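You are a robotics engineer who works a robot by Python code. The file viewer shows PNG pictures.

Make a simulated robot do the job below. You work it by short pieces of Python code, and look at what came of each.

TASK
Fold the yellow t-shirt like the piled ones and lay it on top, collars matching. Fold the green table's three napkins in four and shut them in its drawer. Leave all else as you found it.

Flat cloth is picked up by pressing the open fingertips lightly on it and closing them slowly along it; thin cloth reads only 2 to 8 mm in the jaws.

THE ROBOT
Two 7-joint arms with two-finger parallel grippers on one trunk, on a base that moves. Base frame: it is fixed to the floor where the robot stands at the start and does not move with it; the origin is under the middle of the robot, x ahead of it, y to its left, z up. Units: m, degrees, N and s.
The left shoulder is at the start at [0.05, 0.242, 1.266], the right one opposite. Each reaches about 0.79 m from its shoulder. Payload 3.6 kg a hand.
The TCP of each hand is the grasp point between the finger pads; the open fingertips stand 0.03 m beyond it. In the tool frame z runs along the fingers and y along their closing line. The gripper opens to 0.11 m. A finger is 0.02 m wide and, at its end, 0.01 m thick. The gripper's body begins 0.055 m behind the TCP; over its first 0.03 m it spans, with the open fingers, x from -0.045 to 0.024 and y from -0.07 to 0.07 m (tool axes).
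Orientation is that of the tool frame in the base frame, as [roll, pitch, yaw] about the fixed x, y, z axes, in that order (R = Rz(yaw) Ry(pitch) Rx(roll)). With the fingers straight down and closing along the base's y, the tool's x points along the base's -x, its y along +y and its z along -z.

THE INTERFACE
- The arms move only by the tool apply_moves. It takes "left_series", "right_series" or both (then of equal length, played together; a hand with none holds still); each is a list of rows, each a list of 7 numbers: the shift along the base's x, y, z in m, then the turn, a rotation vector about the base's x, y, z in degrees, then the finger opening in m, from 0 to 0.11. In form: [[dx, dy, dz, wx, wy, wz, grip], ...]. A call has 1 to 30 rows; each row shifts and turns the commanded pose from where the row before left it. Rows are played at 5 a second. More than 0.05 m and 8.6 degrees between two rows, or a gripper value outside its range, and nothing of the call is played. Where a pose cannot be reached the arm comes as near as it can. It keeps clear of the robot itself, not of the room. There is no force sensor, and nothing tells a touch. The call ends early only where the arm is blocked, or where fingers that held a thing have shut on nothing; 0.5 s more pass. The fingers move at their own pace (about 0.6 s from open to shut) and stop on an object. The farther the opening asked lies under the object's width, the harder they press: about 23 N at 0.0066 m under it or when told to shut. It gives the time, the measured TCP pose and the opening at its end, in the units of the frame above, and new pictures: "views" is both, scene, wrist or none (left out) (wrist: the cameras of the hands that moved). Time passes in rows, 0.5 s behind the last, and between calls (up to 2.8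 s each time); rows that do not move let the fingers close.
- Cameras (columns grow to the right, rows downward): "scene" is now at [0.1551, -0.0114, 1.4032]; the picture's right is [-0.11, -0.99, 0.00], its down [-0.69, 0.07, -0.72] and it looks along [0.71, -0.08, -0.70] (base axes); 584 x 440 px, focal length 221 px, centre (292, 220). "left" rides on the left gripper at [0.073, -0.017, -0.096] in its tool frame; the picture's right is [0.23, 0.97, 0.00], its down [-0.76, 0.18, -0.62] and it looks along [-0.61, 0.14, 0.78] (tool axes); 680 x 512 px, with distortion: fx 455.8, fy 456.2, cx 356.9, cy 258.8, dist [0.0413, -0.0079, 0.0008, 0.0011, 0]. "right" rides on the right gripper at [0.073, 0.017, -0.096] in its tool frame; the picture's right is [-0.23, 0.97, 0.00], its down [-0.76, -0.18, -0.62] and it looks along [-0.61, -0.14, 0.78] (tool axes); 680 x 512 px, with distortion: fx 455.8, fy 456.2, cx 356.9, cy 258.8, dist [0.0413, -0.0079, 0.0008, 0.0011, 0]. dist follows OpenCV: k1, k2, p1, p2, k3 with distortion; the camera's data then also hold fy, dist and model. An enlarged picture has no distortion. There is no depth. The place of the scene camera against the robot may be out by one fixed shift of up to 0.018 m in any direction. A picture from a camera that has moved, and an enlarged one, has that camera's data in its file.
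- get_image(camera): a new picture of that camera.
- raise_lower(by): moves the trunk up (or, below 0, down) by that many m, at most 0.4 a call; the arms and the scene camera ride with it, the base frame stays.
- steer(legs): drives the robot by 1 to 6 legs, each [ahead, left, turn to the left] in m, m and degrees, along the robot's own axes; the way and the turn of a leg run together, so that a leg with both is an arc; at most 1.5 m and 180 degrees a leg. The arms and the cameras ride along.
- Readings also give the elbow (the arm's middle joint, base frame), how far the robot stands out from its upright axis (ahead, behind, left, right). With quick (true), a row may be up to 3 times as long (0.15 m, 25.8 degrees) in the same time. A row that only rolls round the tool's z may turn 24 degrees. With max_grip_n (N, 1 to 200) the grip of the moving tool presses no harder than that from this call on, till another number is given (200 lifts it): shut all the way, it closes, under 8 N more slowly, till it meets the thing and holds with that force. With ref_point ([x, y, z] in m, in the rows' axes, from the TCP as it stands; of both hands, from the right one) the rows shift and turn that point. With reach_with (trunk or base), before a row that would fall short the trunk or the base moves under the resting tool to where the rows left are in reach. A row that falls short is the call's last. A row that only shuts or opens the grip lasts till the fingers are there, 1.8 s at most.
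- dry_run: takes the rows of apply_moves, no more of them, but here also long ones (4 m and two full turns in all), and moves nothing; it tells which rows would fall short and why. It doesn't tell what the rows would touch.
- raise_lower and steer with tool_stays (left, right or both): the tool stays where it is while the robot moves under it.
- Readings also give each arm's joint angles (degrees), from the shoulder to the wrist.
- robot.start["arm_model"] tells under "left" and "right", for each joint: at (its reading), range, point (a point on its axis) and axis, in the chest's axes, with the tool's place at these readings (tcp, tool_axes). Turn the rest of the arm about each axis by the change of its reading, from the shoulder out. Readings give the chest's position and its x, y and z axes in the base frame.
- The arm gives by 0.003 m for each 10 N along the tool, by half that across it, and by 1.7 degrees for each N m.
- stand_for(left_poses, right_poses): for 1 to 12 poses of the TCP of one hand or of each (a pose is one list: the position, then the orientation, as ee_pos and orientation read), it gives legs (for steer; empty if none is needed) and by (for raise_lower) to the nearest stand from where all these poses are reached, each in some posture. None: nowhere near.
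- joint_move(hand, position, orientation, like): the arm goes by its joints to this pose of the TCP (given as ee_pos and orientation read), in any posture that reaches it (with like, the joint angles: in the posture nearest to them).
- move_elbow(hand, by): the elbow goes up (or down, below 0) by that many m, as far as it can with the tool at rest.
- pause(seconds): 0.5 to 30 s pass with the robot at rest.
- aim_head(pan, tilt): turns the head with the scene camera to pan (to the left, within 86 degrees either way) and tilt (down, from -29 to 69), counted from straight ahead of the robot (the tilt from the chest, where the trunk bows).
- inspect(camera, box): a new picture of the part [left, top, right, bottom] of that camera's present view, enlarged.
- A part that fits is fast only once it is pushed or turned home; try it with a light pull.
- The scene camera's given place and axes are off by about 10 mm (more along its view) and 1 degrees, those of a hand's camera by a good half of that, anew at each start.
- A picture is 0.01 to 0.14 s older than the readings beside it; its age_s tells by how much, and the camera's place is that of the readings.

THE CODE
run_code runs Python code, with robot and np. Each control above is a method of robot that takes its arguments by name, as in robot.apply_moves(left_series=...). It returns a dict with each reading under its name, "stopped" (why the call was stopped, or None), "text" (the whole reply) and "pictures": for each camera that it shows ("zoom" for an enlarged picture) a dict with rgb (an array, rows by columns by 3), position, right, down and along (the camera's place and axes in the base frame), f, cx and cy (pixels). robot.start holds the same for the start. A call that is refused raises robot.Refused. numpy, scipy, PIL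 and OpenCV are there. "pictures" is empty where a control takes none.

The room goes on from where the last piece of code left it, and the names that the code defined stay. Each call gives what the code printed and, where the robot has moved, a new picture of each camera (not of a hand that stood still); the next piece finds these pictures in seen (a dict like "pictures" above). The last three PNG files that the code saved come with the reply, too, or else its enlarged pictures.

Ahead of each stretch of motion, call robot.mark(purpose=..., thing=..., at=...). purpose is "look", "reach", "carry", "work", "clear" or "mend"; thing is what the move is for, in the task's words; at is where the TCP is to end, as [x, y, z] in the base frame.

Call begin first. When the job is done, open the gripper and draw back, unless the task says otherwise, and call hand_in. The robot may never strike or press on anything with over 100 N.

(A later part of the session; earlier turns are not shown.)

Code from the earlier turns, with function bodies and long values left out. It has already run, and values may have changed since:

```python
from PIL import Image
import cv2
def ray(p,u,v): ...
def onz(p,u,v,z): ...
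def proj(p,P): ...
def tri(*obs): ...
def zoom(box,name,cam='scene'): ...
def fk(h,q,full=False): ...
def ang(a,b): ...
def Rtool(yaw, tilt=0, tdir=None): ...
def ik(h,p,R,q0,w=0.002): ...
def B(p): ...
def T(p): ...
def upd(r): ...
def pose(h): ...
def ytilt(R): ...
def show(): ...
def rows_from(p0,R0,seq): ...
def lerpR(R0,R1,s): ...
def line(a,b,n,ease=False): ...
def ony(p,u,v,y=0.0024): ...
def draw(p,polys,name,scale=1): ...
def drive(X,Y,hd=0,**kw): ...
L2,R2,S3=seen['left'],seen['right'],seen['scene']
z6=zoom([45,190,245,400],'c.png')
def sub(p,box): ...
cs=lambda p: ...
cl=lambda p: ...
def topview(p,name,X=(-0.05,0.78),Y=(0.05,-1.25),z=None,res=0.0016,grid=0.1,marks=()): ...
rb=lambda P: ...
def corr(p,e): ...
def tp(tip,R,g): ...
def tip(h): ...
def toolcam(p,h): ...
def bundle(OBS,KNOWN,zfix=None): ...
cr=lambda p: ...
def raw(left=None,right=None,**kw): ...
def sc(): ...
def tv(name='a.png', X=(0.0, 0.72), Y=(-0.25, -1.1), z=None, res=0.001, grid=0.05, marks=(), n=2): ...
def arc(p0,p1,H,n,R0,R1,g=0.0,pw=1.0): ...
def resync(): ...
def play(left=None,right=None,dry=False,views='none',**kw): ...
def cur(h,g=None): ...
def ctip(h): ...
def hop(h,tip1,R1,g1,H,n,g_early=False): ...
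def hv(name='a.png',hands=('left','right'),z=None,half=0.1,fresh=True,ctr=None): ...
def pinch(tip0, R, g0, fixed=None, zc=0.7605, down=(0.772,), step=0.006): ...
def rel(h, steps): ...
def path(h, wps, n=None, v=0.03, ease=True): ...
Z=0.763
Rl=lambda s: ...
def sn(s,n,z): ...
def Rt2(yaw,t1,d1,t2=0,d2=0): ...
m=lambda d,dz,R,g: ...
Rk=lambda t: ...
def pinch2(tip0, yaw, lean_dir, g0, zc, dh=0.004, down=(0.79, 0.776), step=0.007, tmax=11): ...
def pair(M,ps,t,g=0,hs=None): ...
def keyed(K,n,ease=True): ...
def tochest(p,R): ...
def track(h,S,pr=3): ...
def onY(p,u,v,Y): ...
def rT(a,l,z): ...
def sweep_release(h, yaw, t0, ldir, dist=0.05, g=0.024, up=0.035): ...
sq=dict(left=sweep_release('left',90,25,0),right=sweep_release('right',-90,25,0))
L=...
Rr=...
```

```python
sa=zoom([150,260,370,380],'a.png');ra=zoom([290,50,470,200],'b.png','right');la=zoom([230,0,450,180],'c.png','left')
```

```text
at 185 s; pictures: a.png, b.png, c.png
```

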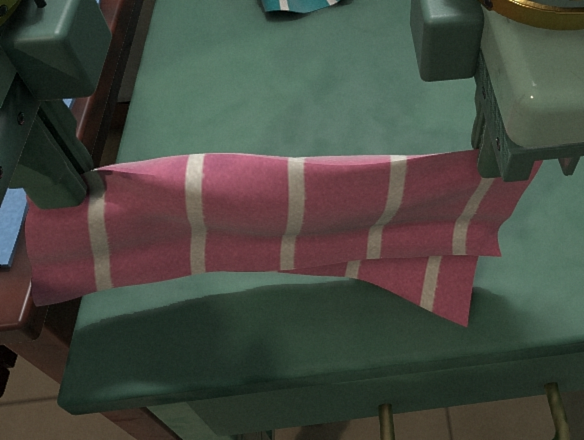

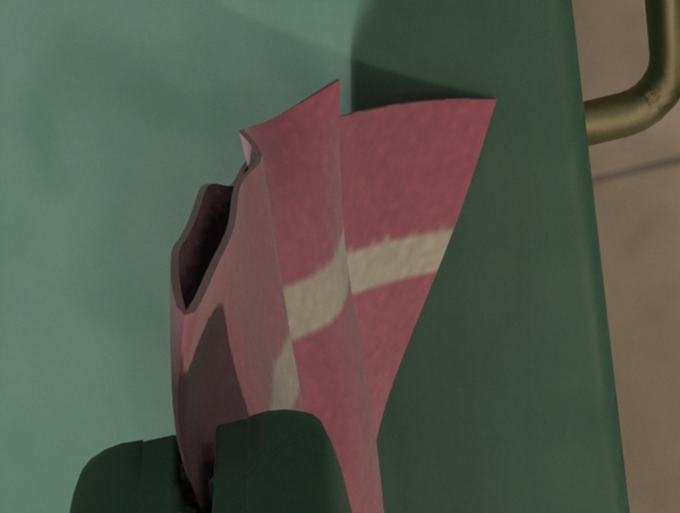

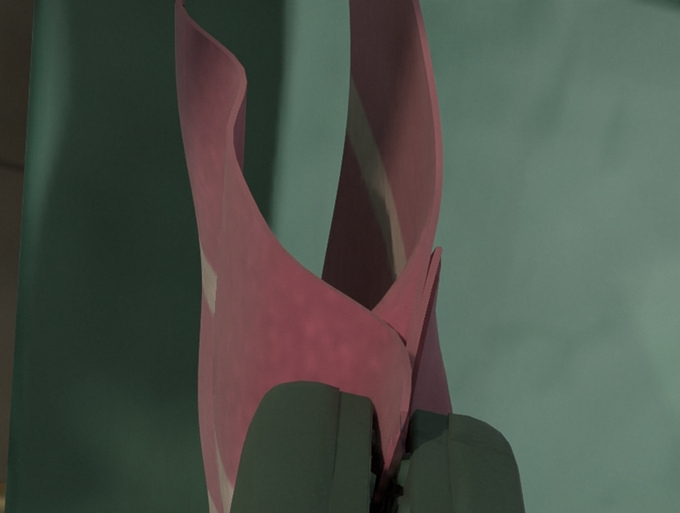

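```python
RL=Rtool(90);RR=Rtool(-90)
L=[tp([x,-0.025,Z+h],RL,0) for x,h in((0.066,0.121),(0.060,0.117),(0.056,0.113),(0.058,0.107),(0.068,0.097),(0.082,0.082),(0.098,0.064),(0.113,0.046),(0.126,0.029),(0.135,0.016),(0.139,0.009))]
Rr=[tp([x,-0.236,Z+h],RR,0) for x,h in((0.064,0.115),(0.058,0.102),(0.052,0.09),(0.051,0.083),(0.057,0.075),(0.068,0.063),(0.08,0.049),(0.092,0.035),(0.102,0.022),(0.109,0.013),(0.112,0.009))]
play(left=L,right=Rr);show();hv(z=0.763,half=0.1,ctr=dict(left=(0.1,-0.06),right=(0.1,-0.2)));zoom([170,270,370,390],'b.png');
```

```text
t 187.8 stopped None | robot T [-0.3705 -0.147 ] 0.2 chest T [-0.2641 -0.1479  1.0499] bow 17.2 trunk [-0.163, 0.6] [0.57, 0.3, 0.45, 0.42]
left tcp [ 0.1388 -0.0251  0.8021] tip [ 0.1388 -0.0252  0.7721] (np.float64(90.0), np.float64(0.2), np.float64(-90.0)) grip 0.0022 q [97.3, 33.6, -87.2, 106.7, 116.4, -108.9, 17.9] elbow [0.0267 0.2425 0.998 ]
right tcp [ 0.1115 -0.2356  0.8028] tip [ 0.1115 -0.2356  0.7728] (np.float64(-89.8), np.float64(0.0), np.float64(-180.0)) grip 0.0022 q [101.7, 29.1, -93.2, 110.2, -129.3, 104.2, 138.7] elbow [ 0.0403 -0.5155  1.0161]
at 188 s; pictures: scene, right, left, a.png, b.png
```

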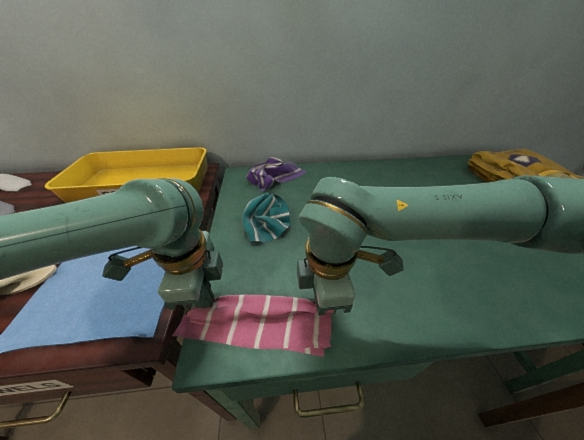

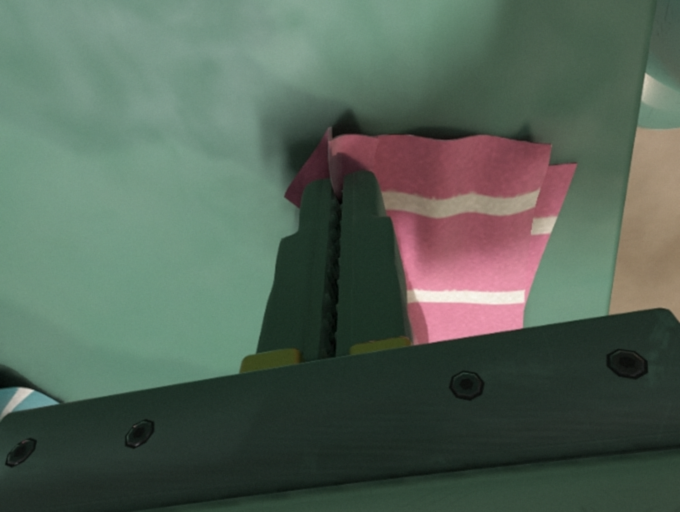

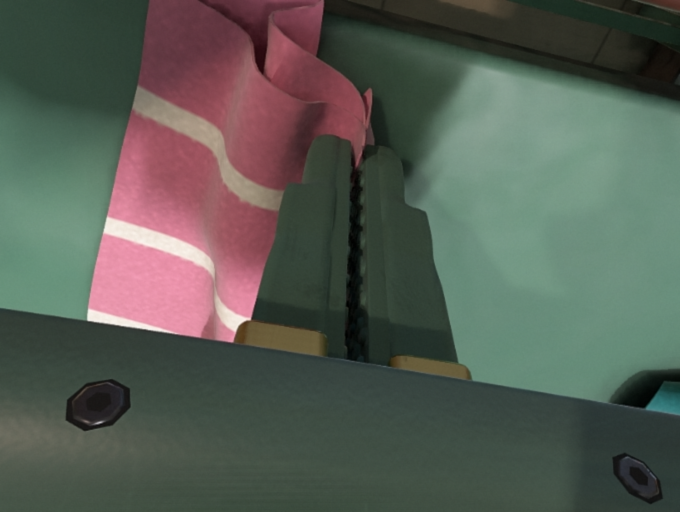

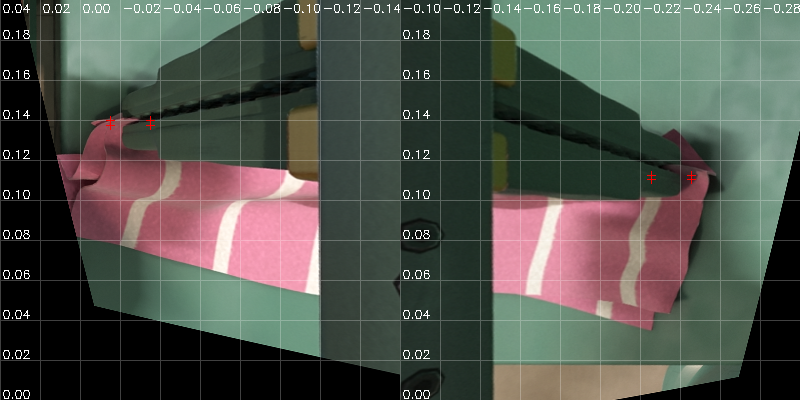

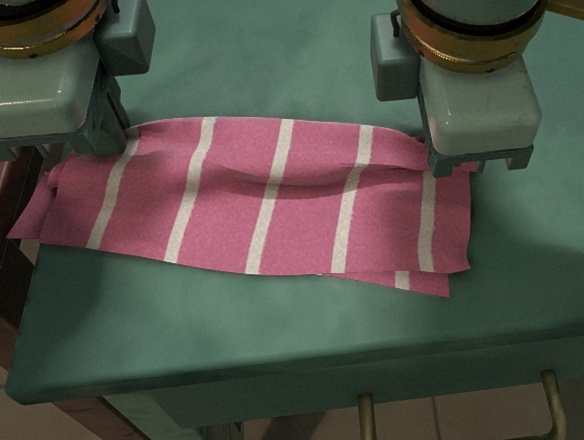

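```python
def open_release(h,yaw,odir,g1=0.044,zc=0.763,up=0.05,R=None):
    # natural release: the inner finger stays, the outer one (toward heading odir) draws the pleat out
    t=ctip(h);d=np.array([np.cos(np.radians(odir)),np.sin(np.radians(odir)),0]);R=Rtool(yaw) if R is None else R;out=[tp([t[0],t[1],zc],R,0)]
    for g in np.linspace(0.003,g1,5)[1:]: out.append(tp(np.array([t[0],t[1],zc])+d*(g-0.003)/2,R,g))
    p=out[-1][0]
    return out+[(p+[0,0,0.012],R,g1),(p+[0,0,up],R,g1)]
robot.mark(purpose='clear',thing='pink napkin',at=B([0.16,-0.025,0.85]).tolist())
play(left=open_release('left',90,0,zc=0.7628,up=0.06),right=open_release('right',-90,0,zc=0.7643,up=0.06));show();hv(z=0.763,half=0.1,ctr=dict(left=(0.12,-0.06),right=(0.1,-0.2)));zoom([160,250,370,390],'b.png');
```

```text
t 189.7 stopped None | robot T [-0.3707 -0.147 ] 0.2 chest T [-0.2638 -0.148   1.0497] bow 17.3 trunk [-0.163, 0.6] [0.59, 0.3, 0.45, 0.42]
left tcp [ 0.1592 -0.0251  0.8525] tip [ 0.1591 -0.0252  0.8225] (np.float64(89.9), np.float64(0.2), np.float64(-154.0)) grip 0.044 q [103.4, 32.2, -85.4, 102.4, 125.3, -114.0, 17.5] elbow [0.0332 0.2358 1.0279]
right tcp [ 0.1323 -0.2353  0.8547] tip [ 0.1322 -0.2353  0.8247] (np.float64(-89.8), np.float64(0.2), np.float64(154.0)) grip 0.0438 q [107.8, 28.3, -90.5, 106.2, -124.3, 108.8, 132.8] elbow [ 0.0434 -0.5112  1.047 ]
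at 190 s; pictures: scene, right, left, a.png, b.png
```

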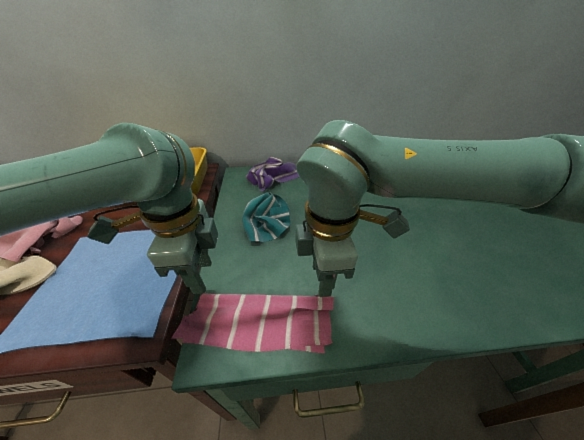

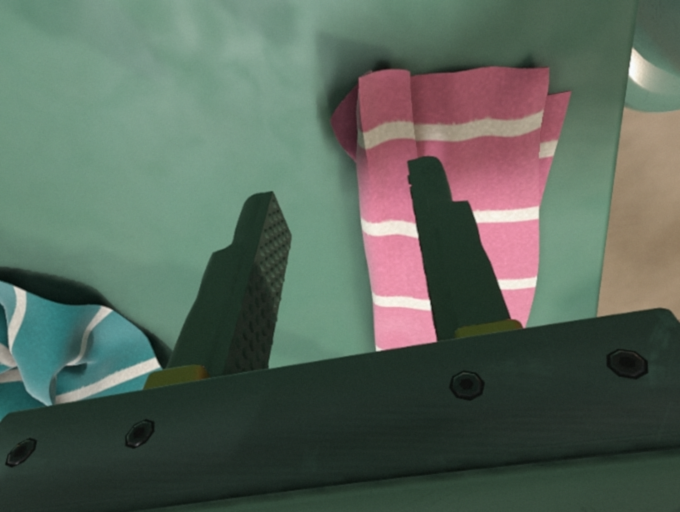

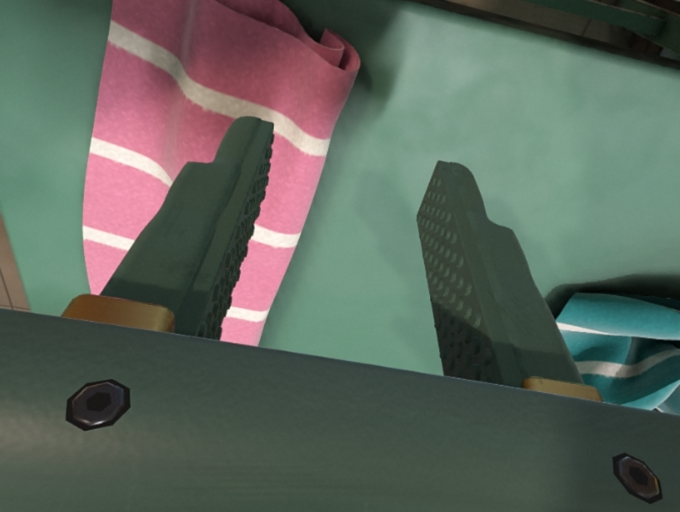

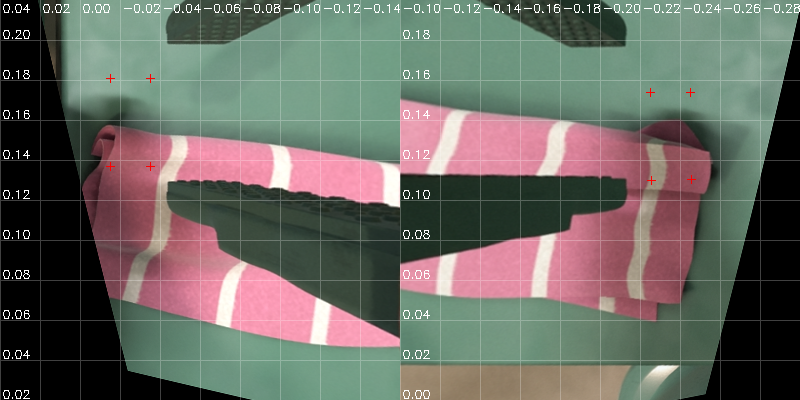

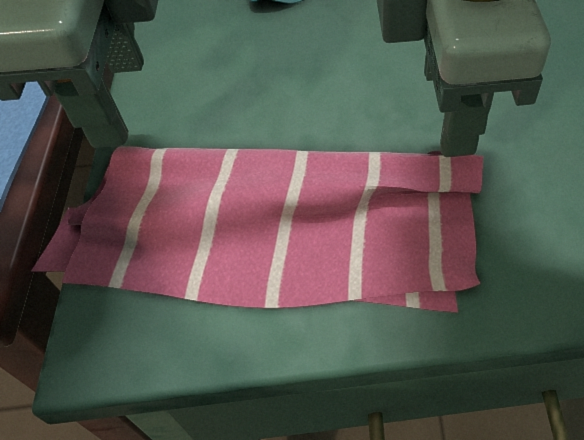

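```python
L=path('left',[([0.092,-0.013,0.80],Rtool(135),0.044)],n=16,ease=False)
L=path('left',[([0.092,-0.013,0.80],Rtool(135),0.044)],n=8)
Rr=path('right',[([0.10,-0.236,0.815],Rtool(-22),0.044),([0.071,-0.233,0.80],Rtool(45),0.044)],n=16,ease=False)
robot.mark(purpose='mend',thing='pink napkin, top corners',at=B([0.092,-0.013,0.795]).tolist())
if play(left=L,right=Rr,dry=True): play(left=L,right=Rr);show();hv(z=0.766,half=0.07)
```

```text
every row is in reach
t 193.3 stopped None | robot T [-0.3705 -0.147 ] 0.2 chest T [-0.2638 -0.1479  1.0497] bow 17.2 trunk [-0.163, 0.6] [0.53, 0.3, 0.48, 0.43]
left tcp [ 0.0916 -0.0129  0.8296] tip [ 0.0916 -0.0128  0.7996] (np.float64(134.8), np.float64(0.1), np.float64(90.0)) grip 0.044 q [108.2, 38.4, -95.7, 119.3, 120.2, -103.0, 67.8] elbow [0.0165 0.2648 1.0461]
right tcp [ 0.0712 -0.2331  0.8299] tip [ 0.071  -0.2331  0.7999] (np.float64(45.3), np.float64(0.2), np.float64(162.0)) grip 0.0438 q [117.0, 28.6, -105.2, 119.4, -114.5, 91.4, 17.0] elbow [ 0.0398 -0.5133  1.0859]
at 193 s; pictures: scene, right, left, a.png
```

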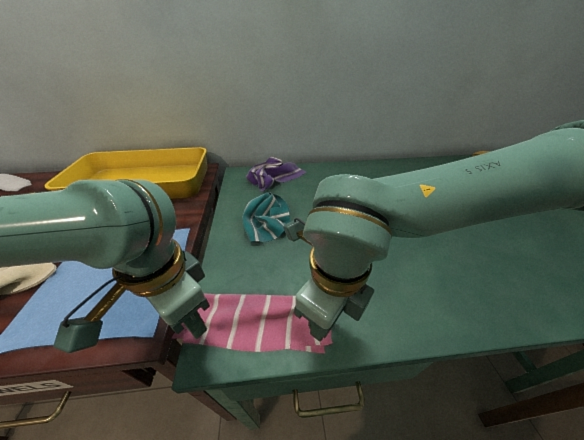

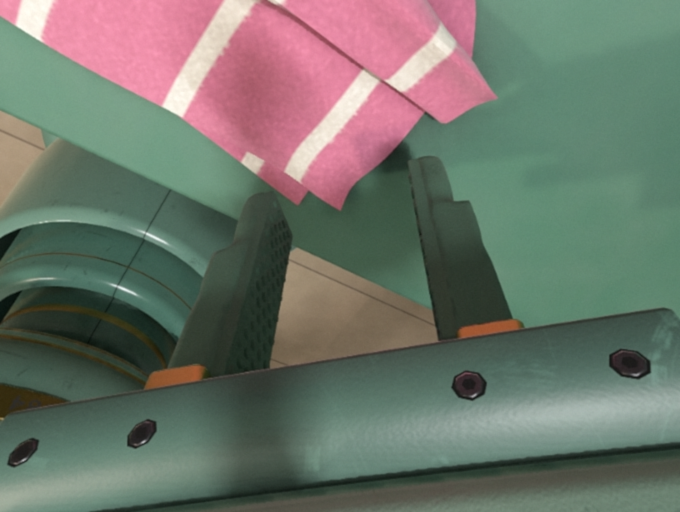

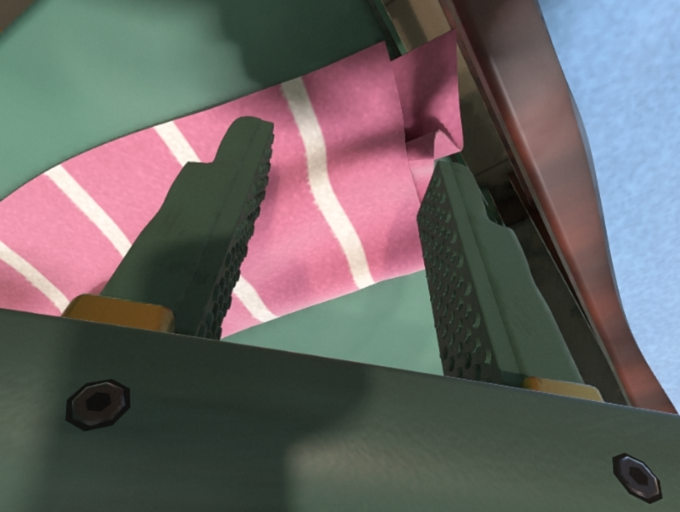

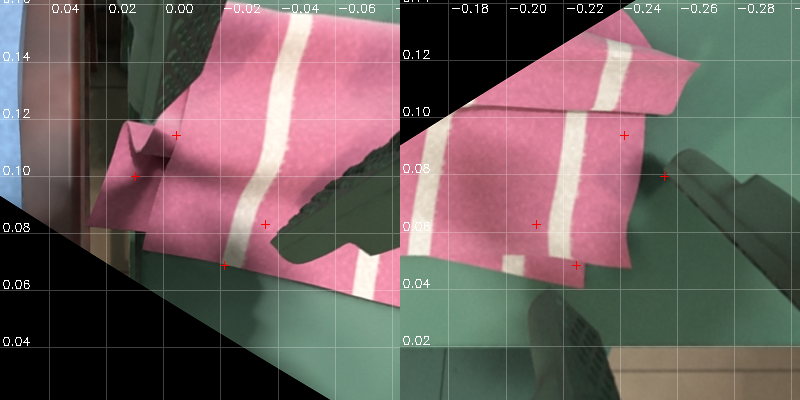

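```python
L=[tp([0.09,-0.016,0.787],Rtool(128),0.044)]+pinch([0.089,-0.019],Rtool(120),0.044,None,0.7617,down=(0.773,))
Rr=[tp([0.071,-0.228,0.787],Rtool(42),0.044)]+pinch([0.071,-0.223],Rtool(40),0.044,None,0.7633,down=(0.773,))
for S in(L,Rr):
    p,R,g=S[-1];S+=[(p+[a,0,b],R,0) for a,b in((0.001,0.012),(0.005,0.03),(0.012,0.05))]
if play(left=L,right=Rr,dry=True): play(left=L,right=Rr);show()
```

```text
every row is in reach
t 202.9 stopped None | robot T [-0.3705 -0.147 ] 0.2 chest T [-0.2635 -0.1479  1.049 ] bow 17.3 trunk [-0.163, 0.6] [0.55, 0.3, 0.47, 0.42]
left tcp [ 0.101  -0.0191  0.8424] tip [ 0.1009 -0.0191  0.8124] (np.float64(119.8), np.float64(0.2), np.float64(146.0)) grip 0.0 q [108.5, 36.9, -93.5, 116.9, 123.1, -105.7, 53.1] elbow [0.0214 0.2582 1.0468]
right tcp [ 0.083  -0.2226  0.8439] tip [ 0.0829 -0.2225  0.8139] (np.float64(40.2), np.float64(0.2), np.float64(130.0)) grip 0.0022 q [118.8, 26.5, -104.3, 116.1, -112.1, 92.3, 20.1] elbow [ 0.0419 -0.5036  1.0949]
at 203 s; pictures: scene, right, left
```

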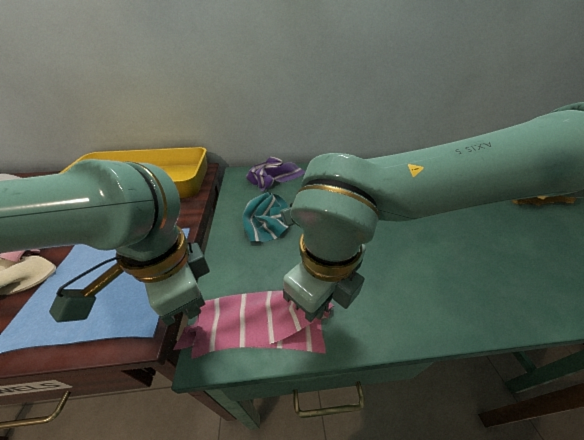

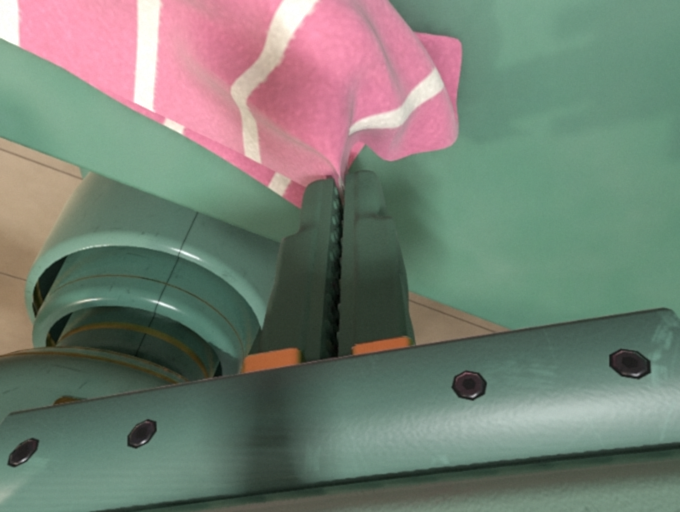

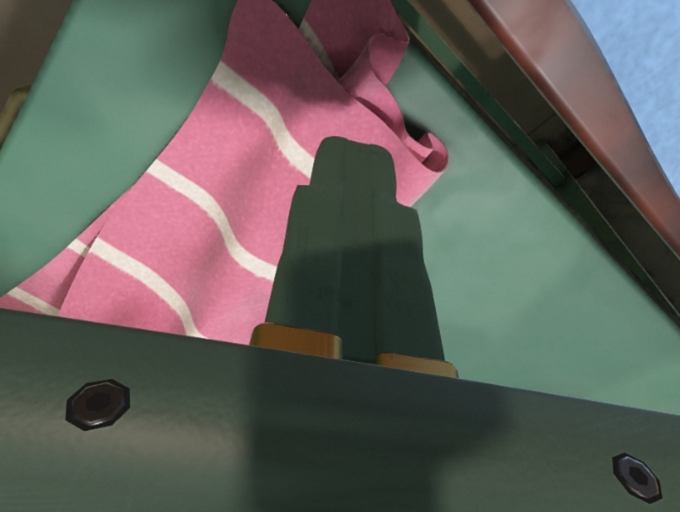

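```python
tv('a.png',X=(0.0,0.22),Y=(0.06,-0.3),res=0.0005,z=0.764,grid=0.02);hv('b.png',hands=('left',),z=0.765,half=0.08);
```

```text
at 203 s; pictures: a.png, b.png
```

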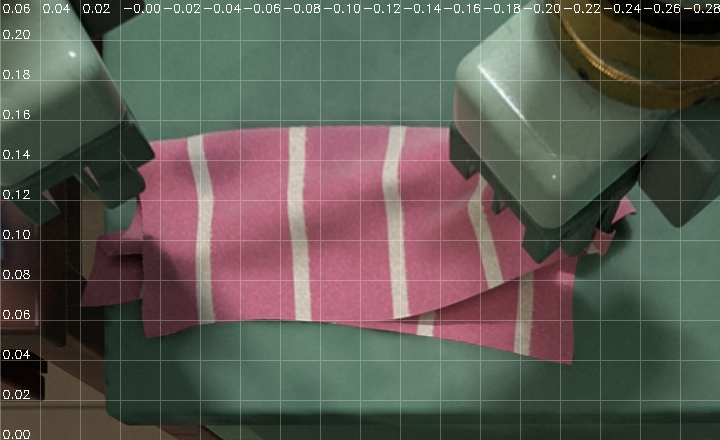

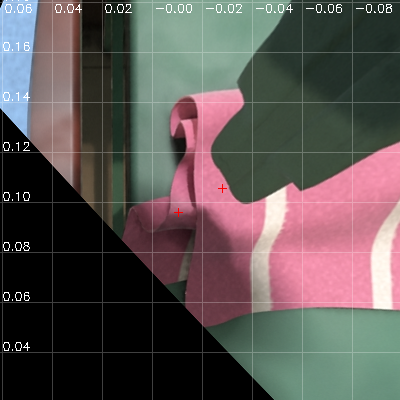

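```python
RL=Rtool(135,1,45)
L=[tp([0.092,-0.026,0.805],Rtool(127),0.02),tp([0.082,-0.034,0.79],Rtool(134),0.044)]+pinch([0.079,-0.037],RL,0.044,None,0.7598,down=(0.773,))
p,R,g=L[-1];L+=[(p+[a,0,b],R,0) for a,b in((0.001,0.012),(0.005,0.03),(0.010,0.052))]
play(left=L);show()
```

```text
t 212.6 stopped None | robot T [-0.3706 -0.1471] 0.2 chest T [-0.2644 -0.148   1.0509] bow 17.2 trunk [-0.163, 0.6] [0.55, 0.3, 0.45, 0.42]
left tcp [ 0.0885 -0.0374  0.8424] tip [ 0.0888 -0.0369  0.8124] (np.float64(135.2), np.float64(1.0), np.float64(62.0)) grip 0.002 q [110.4, 33.5, -96.1, 118.3, 122.2, -103.6, 72.2] elbow [0.0294 0.2418 1.0581]
right tcp [ 0.0831 -0.2226  0.8436] tip [ 0.0831 -0.2226  0.8136] (np.float64(40.2), np.float64(0.1), np.float64(130.0)) grip 0.0022 q [118.4, 26.4, -104.5, 115.9, -112.3, 92.1, 20.1] elbow [ 0.0423 -0.5026  1.095 ]
at 213 s; pictures: scene, left
```

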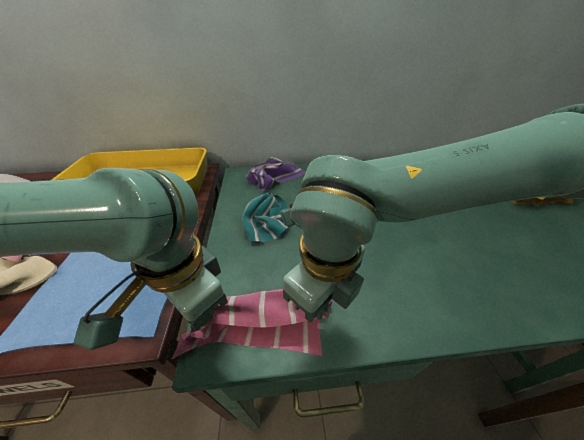

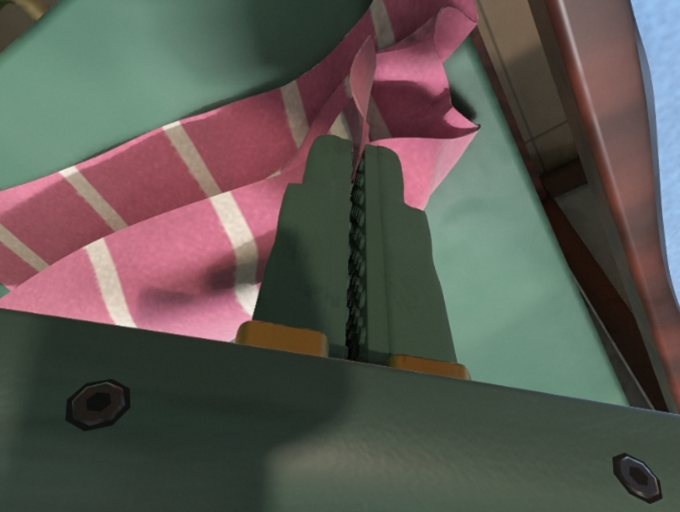

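```python
RL=Rtool(135);RR=Rtool(42)
L=path('left',[([0.10,-0.05,0.90],RL,0),([0.085,-0.068,0.99],RL,0),([0.075,-0.076,1.03],RL,0)],n=10)
Rr=path('right',[([0.097,-0.238,0.90],RR,0),([0.083,-0.257,0.99],RR,0),([0.073,-0.266,1.03],RR,0)],n=10)
robot.mark(purpose='work',thing='pink napkin, lay it folded in half',at=B([0.07,-0.076,0.80]).tolist())
if play(left=L,right=Rr,dry=True): play(left=L,right=Rr);show()
```

```text
every row is in reach
t 215.1 stopped None | robot T [-0.3705 -0.147 ] 0.2 chest T [-0.264  -0.1479  1.0498] bow 17.2 trunk [-0.163, 0.6] [0.54, 0.3, 0.4, 0.45]
left tcp [ 0.0752 -0.0758  1.0603] tip [ 0.0751 -0.0759  1.0303] (np.float64(135.2), np.float64(0.1), np.float64(-135.0)) grip 0.002 q [140.8, 25.2, -90.9, 103.6, 162.4, -117.6, 74.5] elbow [-0.0002  0.2009  1.2069]
right tcp [ 0.0733 -0.2653  1.0608] tip [ 0.0732 -0.2653  1.0308] (np.float64(42.2), np.float64(0.2), np.float64(159.0)) grip 0.0022 q [144.5, 33.2, -95.2, 108.2, -94.5, 116.6, -6.0] elbow [-0.0235 -0.536   1.21  ]
at 215 s; pictures: scene, right, left
```

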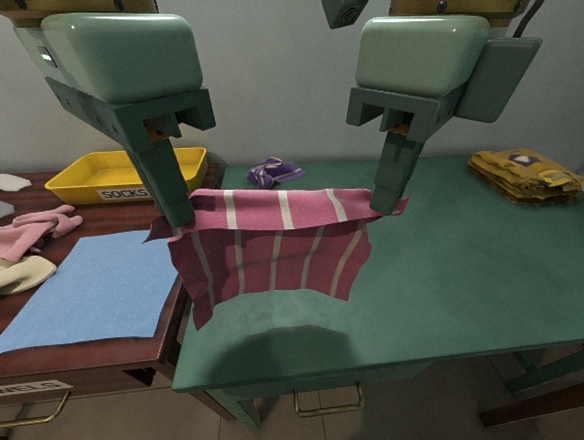

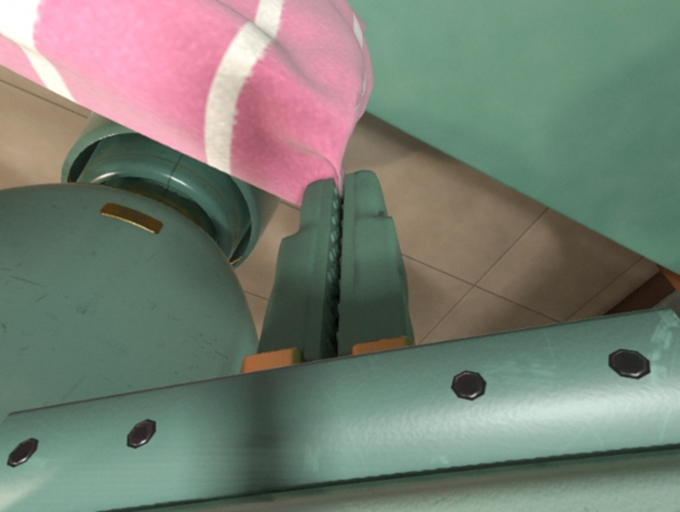

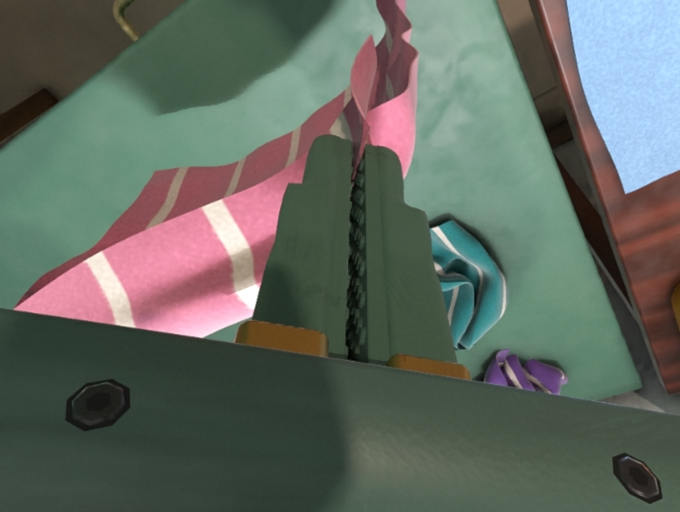

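```python
S=cs(seen['scene']);Lp=cl(seen['left'])
for n,obs in (('right corner',[(S,348,301),(Lp,155,171)]),('stripe3',[(S,273,291),(Lp,289,163)]),('stripe4',[(S,302,290),(Lp,228,172)])):
    X,e=tri(*obs);print(n,T(X),e)
print([T(onz(S,198,331,z)) for z in(0.78,0.8,0.82)]);zoom([130,170,420,350],'a.png');
```

```text
right corner [ 0.0836 -0.2636  0.8359] [0.0012, 0.0012]
stripe3 [ 0.1108 -0.1542  0.8603] [0.0112, 0.0112]
stripe4 [ 0.0989 -0.1953  0.8651] [0.0053, 0.0053]
[array([ 0.0863, -0.0198,  0.78  ]), array([ 0.0775, -0.0273,  0.8   ]), array([ 0.0687, -0.0347,  0.82  ])]
at 217 s; pictures: a.png
```

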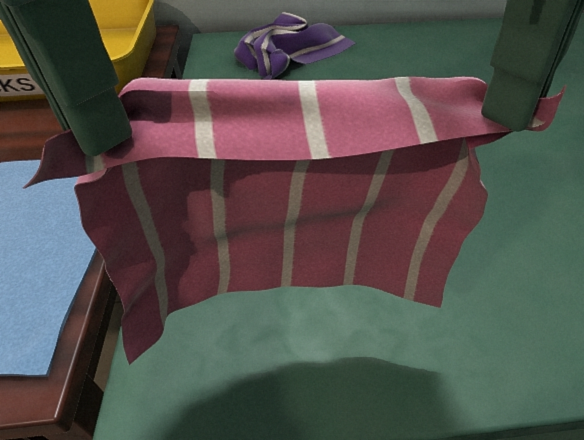

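```python
def both(wps,n,yl,yr,RL,RR,**k):
    return (path('left',[([x,yl,Z+h],RL,0) for x,h in wps],n=n,**k),path('right',[([x,yr,Z+h],RR,0) for x,h in wps],n=n,**k))
L,Rr=both([(0.068,0.22),(0.075,0.195),(0.11,0.172),(0.16,0.125),(0.20,0.082),(0.205,0.066)],14,-0.076,-0.266,RL,RR)
if play(left=L,right=Rr,dry=True): play(left=L,right=Rr);show();tv('a.png',X=(0.02,0.32),Y=(0.04,-0.36),res=0.0006,z=0.763,grid=0.02)
```

```text
every row is in reach
t 220.2 stopped None | robot T [-0.3705 -0.147 ] 0.2 chest T [-0.2642 -0.1478  1.0505] bow 17.2 trunk [-0.163, 0.6] [0.67, 0.3, 0.38, 0.42]
left tcp [ 0.2051 -0.076   0.8591] tip [ 0.205  -0.0759  0.8291] (np.float64(135.1), np.float64(0.2), np.float64(135.0)) grip 0.002 q [109.4, 19.8, -92.4, 85.0, 126.6, -107.7, 54.6] elbow [0.0566 0.1724 1.0559]
right tcp [ 0.2052 -0.2655  0.8591] tip [ 0.2051 -0.2655  0.8291] (np.float64(42.1), np.float64(0.2), np.float64(159.0)) grip 0.0022 q [119.1, 25.9, -106.3, 89.5, -107.4, 95.0, -9.7] elbow [ 0.0428 -0.5008  1.0981]
at 220 s; pictures: scene, right, left, a.png
```

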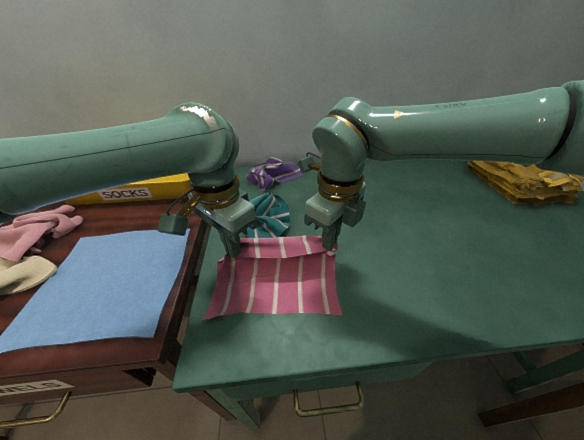

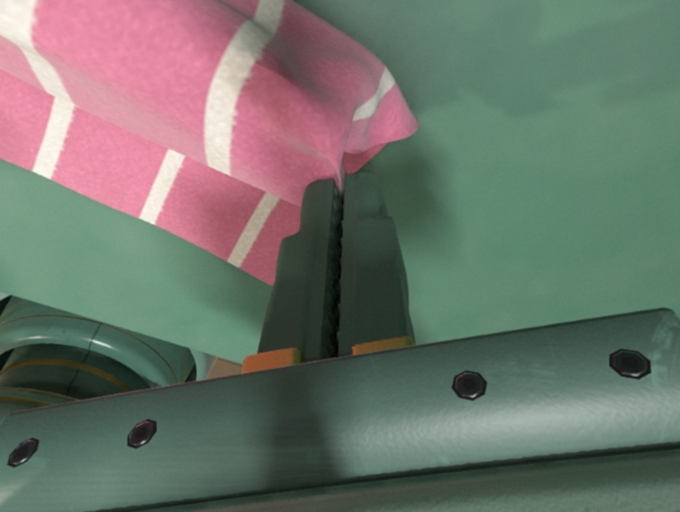

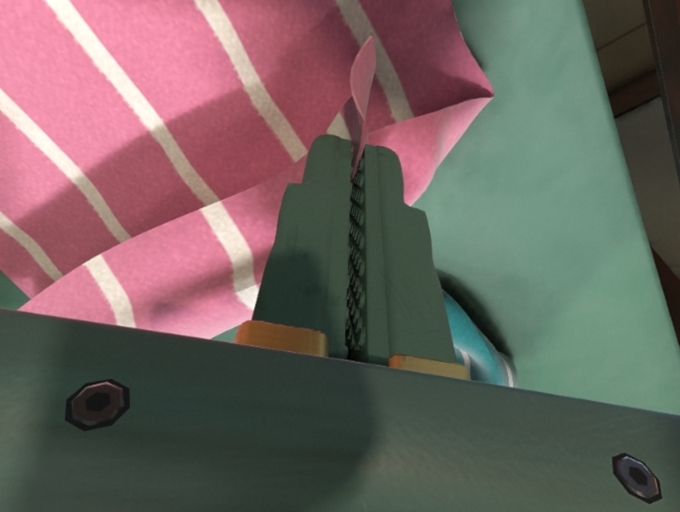

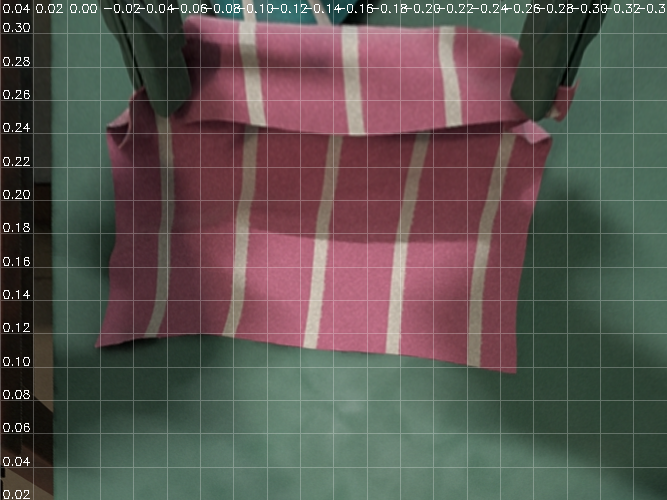

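```python
RL=Rtool(132);RR=Rtool(39)
L=path('left',[([0.185,-0.066,Z+0.06],RL,0),([0.155,-0.056,Z+0.036],RL,0),([0.137,-0.051,Z+0.008],RL,0)],n=7)
Rr=path('right',[([0.18,-0.256,Z+0.06],RR,0),([0.145,-0.245,Z+0.036],RR,0),([0.123,-0.240,Z+0.009],RR,0)],n=7)
play(left=L,right=Rr);show();zoom([185,225,385,345],'a.png')
def spread_release(h,R,out,g1=0.044,zc=0.7625,up=0.06,mv=0.016):
    t=ctip(h);d=np.array([*out,0.0]);o=[tp([t[0],t[1],zc],R,0)]
    for s in(0.25,0.5,0.75,1.0): o.append(tp(np.array([t[0],t[1],zc])+d*mv*s,R,0.003+(g1-0.003)*s))
    p=o[-1][0];return o+[(p+[0,0,0.012],R,g1),(p+[0,0,up],R,g1)]
```

```text
t 221.9 stopped None | robot T [-0.3705 -0.147 ] 0.2 chest T [-0.2641 -0.1479  1.0505] bow 17.2 trunk [-0.163, 0.6] [0.59, 0.3, 0.43, 0.42]
left tcp [ 0.1368 -0.0513  0.8007] tip [ 0.1368 -0.0513  0.7707] (np.float64(132.1), np.float64(0.0), np.float64(42.0)) grip 0.002 q [103.4, 29.0, -95.2, 104.9, 116.4, -101.3, 59.8] elbow [0.0396 0.2199 1.0239]
right tcp [ 0.1229 -0.2396  0.8022] tip [ 0.1228 -0.2396  0.7722] (np.float64(39.1), np.float64(0.1), np.float64(174.0)) grip 0.0022 q [113.0, 27.4, -106.6, 107.8, -115.6, 89.7, 14.0] elbow [ 0.0441 -0.5084  1.066 ]
at 222 s; pictures: scene, right, left, a.png
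```

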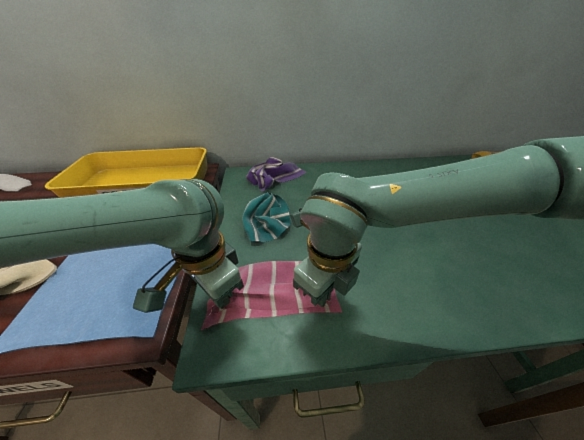

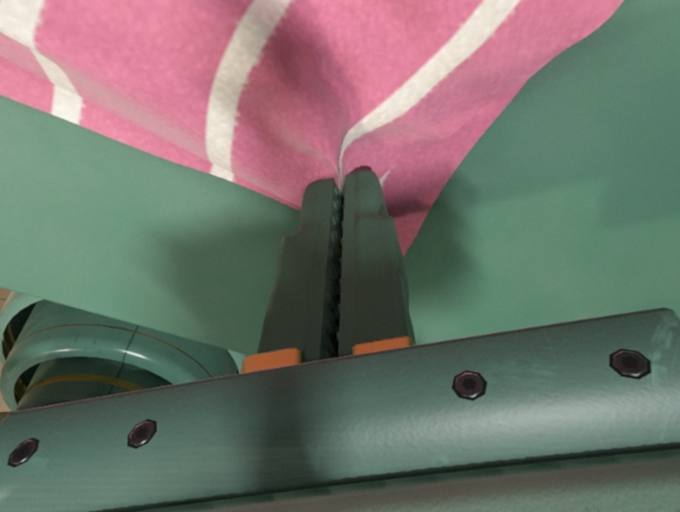

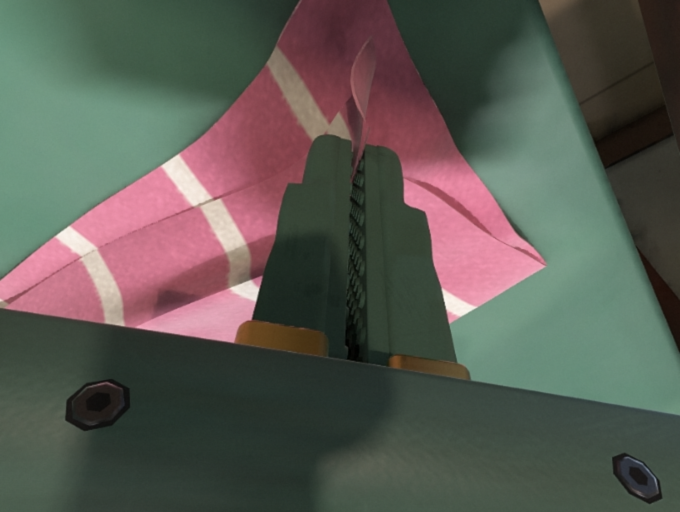

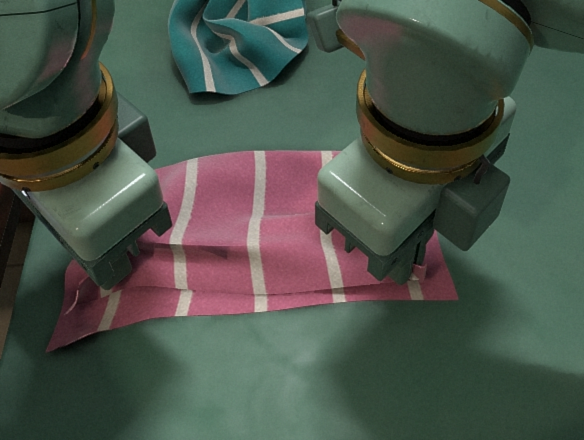

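```python
L=spread_release('left',RL,(-0.45,1.0),zc=0.7628);Rr=spread_release('right',RR,(-0.05,-1.0),zc=0.7644)
robot.mark(purpose='clear',thing='pink napkin',at=B([0.13,-0.035,0.85]).tolist())
play(left=L,right=Rr);show();tv('a.png',X=(0.02,0.32),Y=(0.04,-0.36),res=0.0006,z=0.764,grid=0.02);hv('b.png',z=0.765,half=0.09)
```

```text
t 223.8 stopped None | robot T [-0.3707 -0.147 ] 0.2 chest T [-0.2644 -0.1478  1.0508] bow 17.2 trunk [-0.163, 0.6] [0.59, 0.3, 0.45, 0.44]
left tcp [ 0.1301 -0.035   0.8535] tip [ 0.1301 -0.035   0.8235] (np.float64(132.0), np.float64(0.1), np.float64(132.0)) grip 0.044 q [109.7, 32.5, -93.4, 108.8, 125.0, -105.9, 61.7] elbow [0.0325 0.2371 1.0559]
right tcp [ 0.1227 -0.2556  0.8548] tip [ 0.1226 -0.2556  0.8248] (np.float64(39.1), np.float64(0.2), np.float64(156.0)) grip 0.044 q [119.1, 31.0, -104.3, 110.1, -111.2, 94.5, 9.7] elbow [ 0.0314 -0.5258  1.0971]
at 224 s; pictures: scene, right, left, a.png, b.png
```

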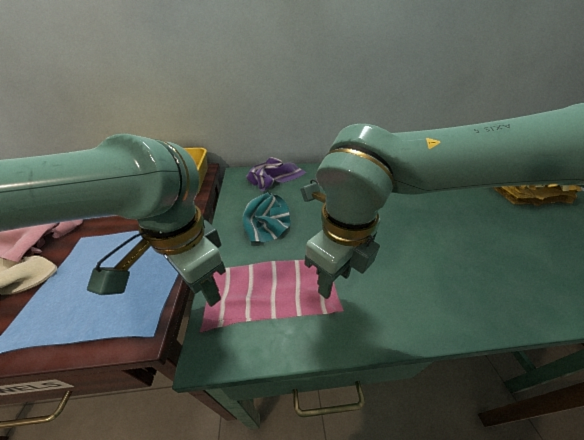

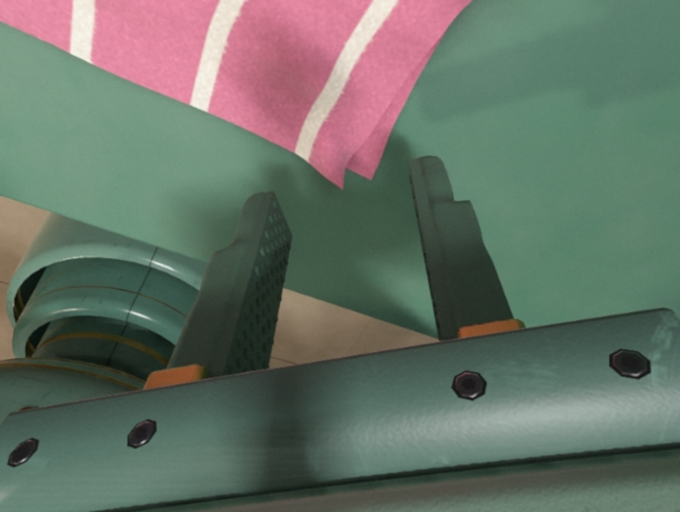

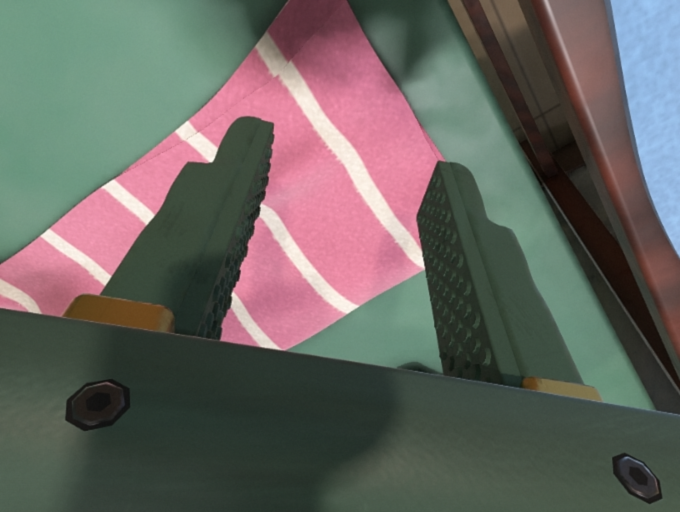

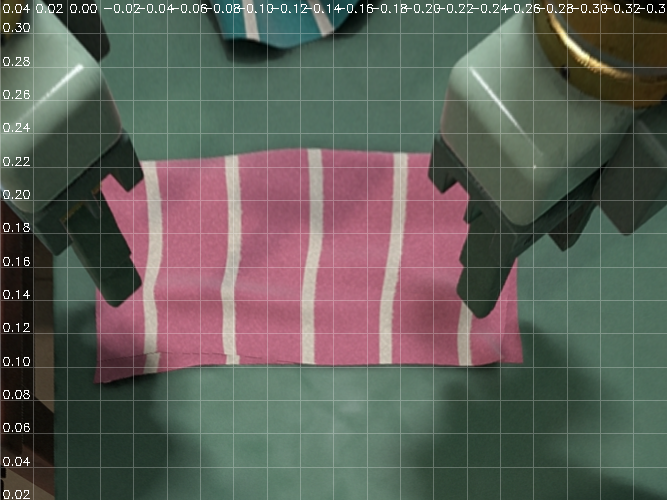

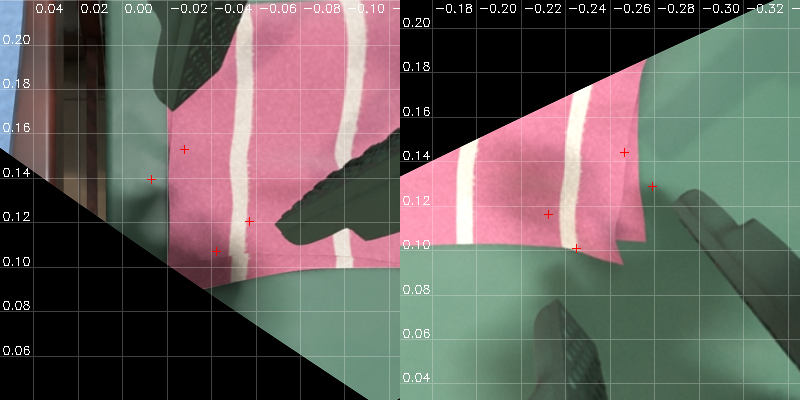

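```python
ta=zoom([232,186,304,248],'a.png');pa_=zoom([238,150,312,200],'b.png')
```

```text
at 224 s; pictures: a.png, b.png
```

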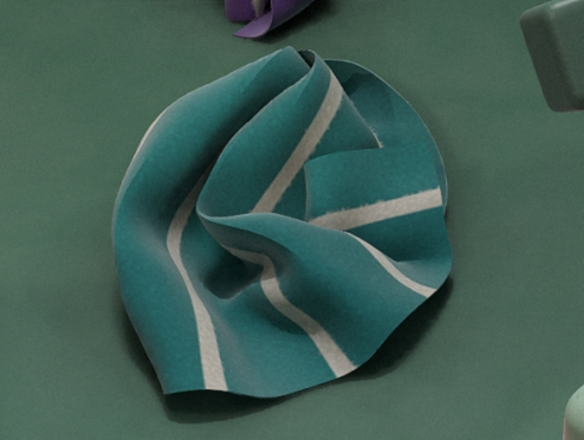

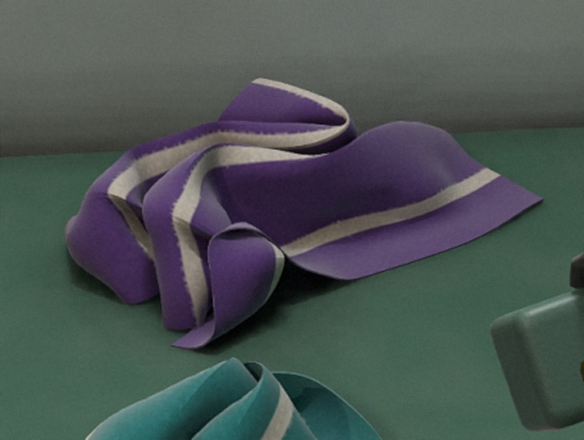

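```python
L=path('left',[([0.22,-0.07,0.84],Rtool(140),0.044),([0.315,-0.108,0.825],Rtool(147),0.044)],n=8)
Rr=path('right',[([0.16,-0.36,0.87],Rtool(10),0.044),([0.17,-0.42,0.90],Rtool(-15),0.044)],n=8,ease=False)
robot.mark(purpose='reach',thing='teal napkin, corner',at=B([0.315,-0.108,0.795]).tolist())
if play(left=L,right=Rr,dry=True): play(left=L,right=Rr);show();hv('b.png',hands=('left',),z=0.772,half=0.08)
```

```text
every row is in reach
t 226.1 stopped None | robot T [-0.3705 -0.147 ] 0.2 chest T [-0.264  -0.1481  1.0504] bow 17.2 trunk [-0.163, 0.6] [0.74, 0.3, 0.3, 0.54]
left tcp [ 0.3148 -0.1079  0.855 ] tip [ 0.3148 -0.1078  0.825 ] (np.float64(147.0), np.float64(0.3), np.float64(102.0)) grip 0.044 q [107.1, -6.3, -89.5, 28.3, 124.9, -110.1, 37.1] elbow [0.0615 0.0311 1.0451]
right tcp [ 0.1699 -0.4201  0.9308] tip [ 0.17   -0.42    0.9008] (np.float64(-14.9), np.float64(0.2), np.float64(12.0)) grip 0.044 q [129.8, 51.7, -106.2, 102.3, -110.6, 107.7, 29.1] elbow [-0.0436 -0.6174  1.1199]
at 226 s; pictures: scene, right, left, b.png
```

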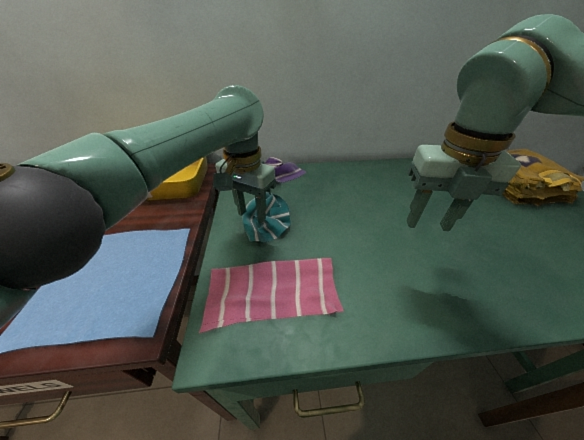

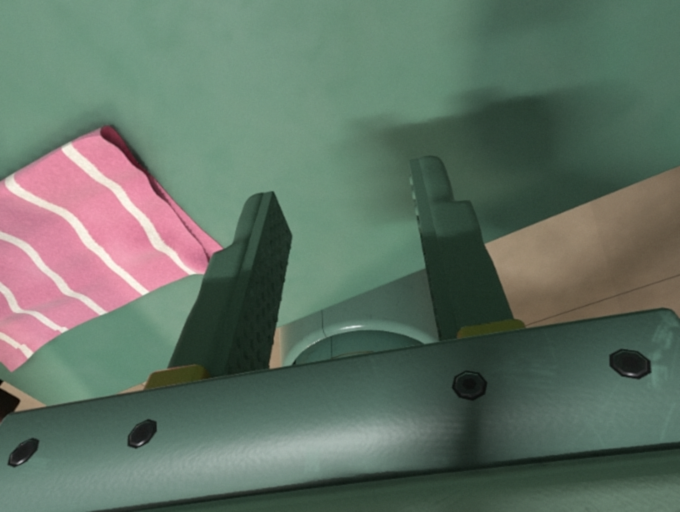

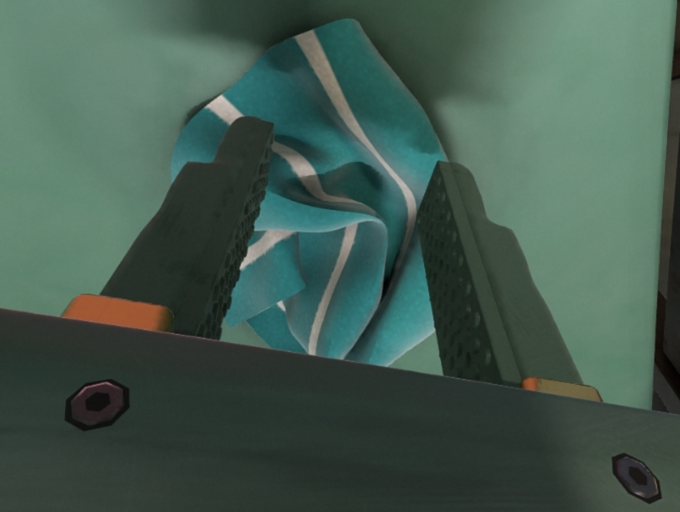

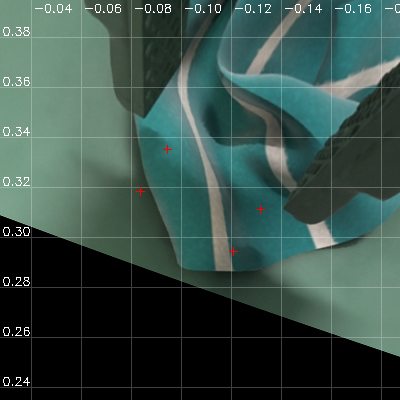

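```python
Lp=cl(seen['left'])
for n,a,b in(('C1',(352,19),(166,393)),('s1',(303,32),(215,390)),('s2',(214,98),(342,372)),('flap',(305,287),(307,158)),('s flap',(292,232),(310,224))):
    X,e=tri((Lp,*a),(cs(ta),*b));print(n,T(X),e)
zoom([230,0,460,170],'a.png','left');zoom([190,200,420,375],'b.png','left')
i1=sub(S3,[130,222,200,280]);Image.fromarray(cv2.resize(z6['rgb'][70:190,260:390],None,fx=4.5,fy=4.5,interpolation=cv2.INTER_CUBIC)).save('c.png')
```

```text
C1 [ 0.2872 -0.0983  0.7749] [0.0019, 0.0019]
s1 [ 0.285  -0.1147  0.7772] [0.0018, 0.0018]
s2 [ 0.2954 -0.1566  0.7706] [0.0014, 0.0014]
flap [ 0.3653 -0.1476  0.8079] [0.0006, 0.0006]
s flap [ 0.3486 -0.1474  0.7917] [0.0001, 0.0001]
at 226 s; pictures: a.png, b.png, c.png
```

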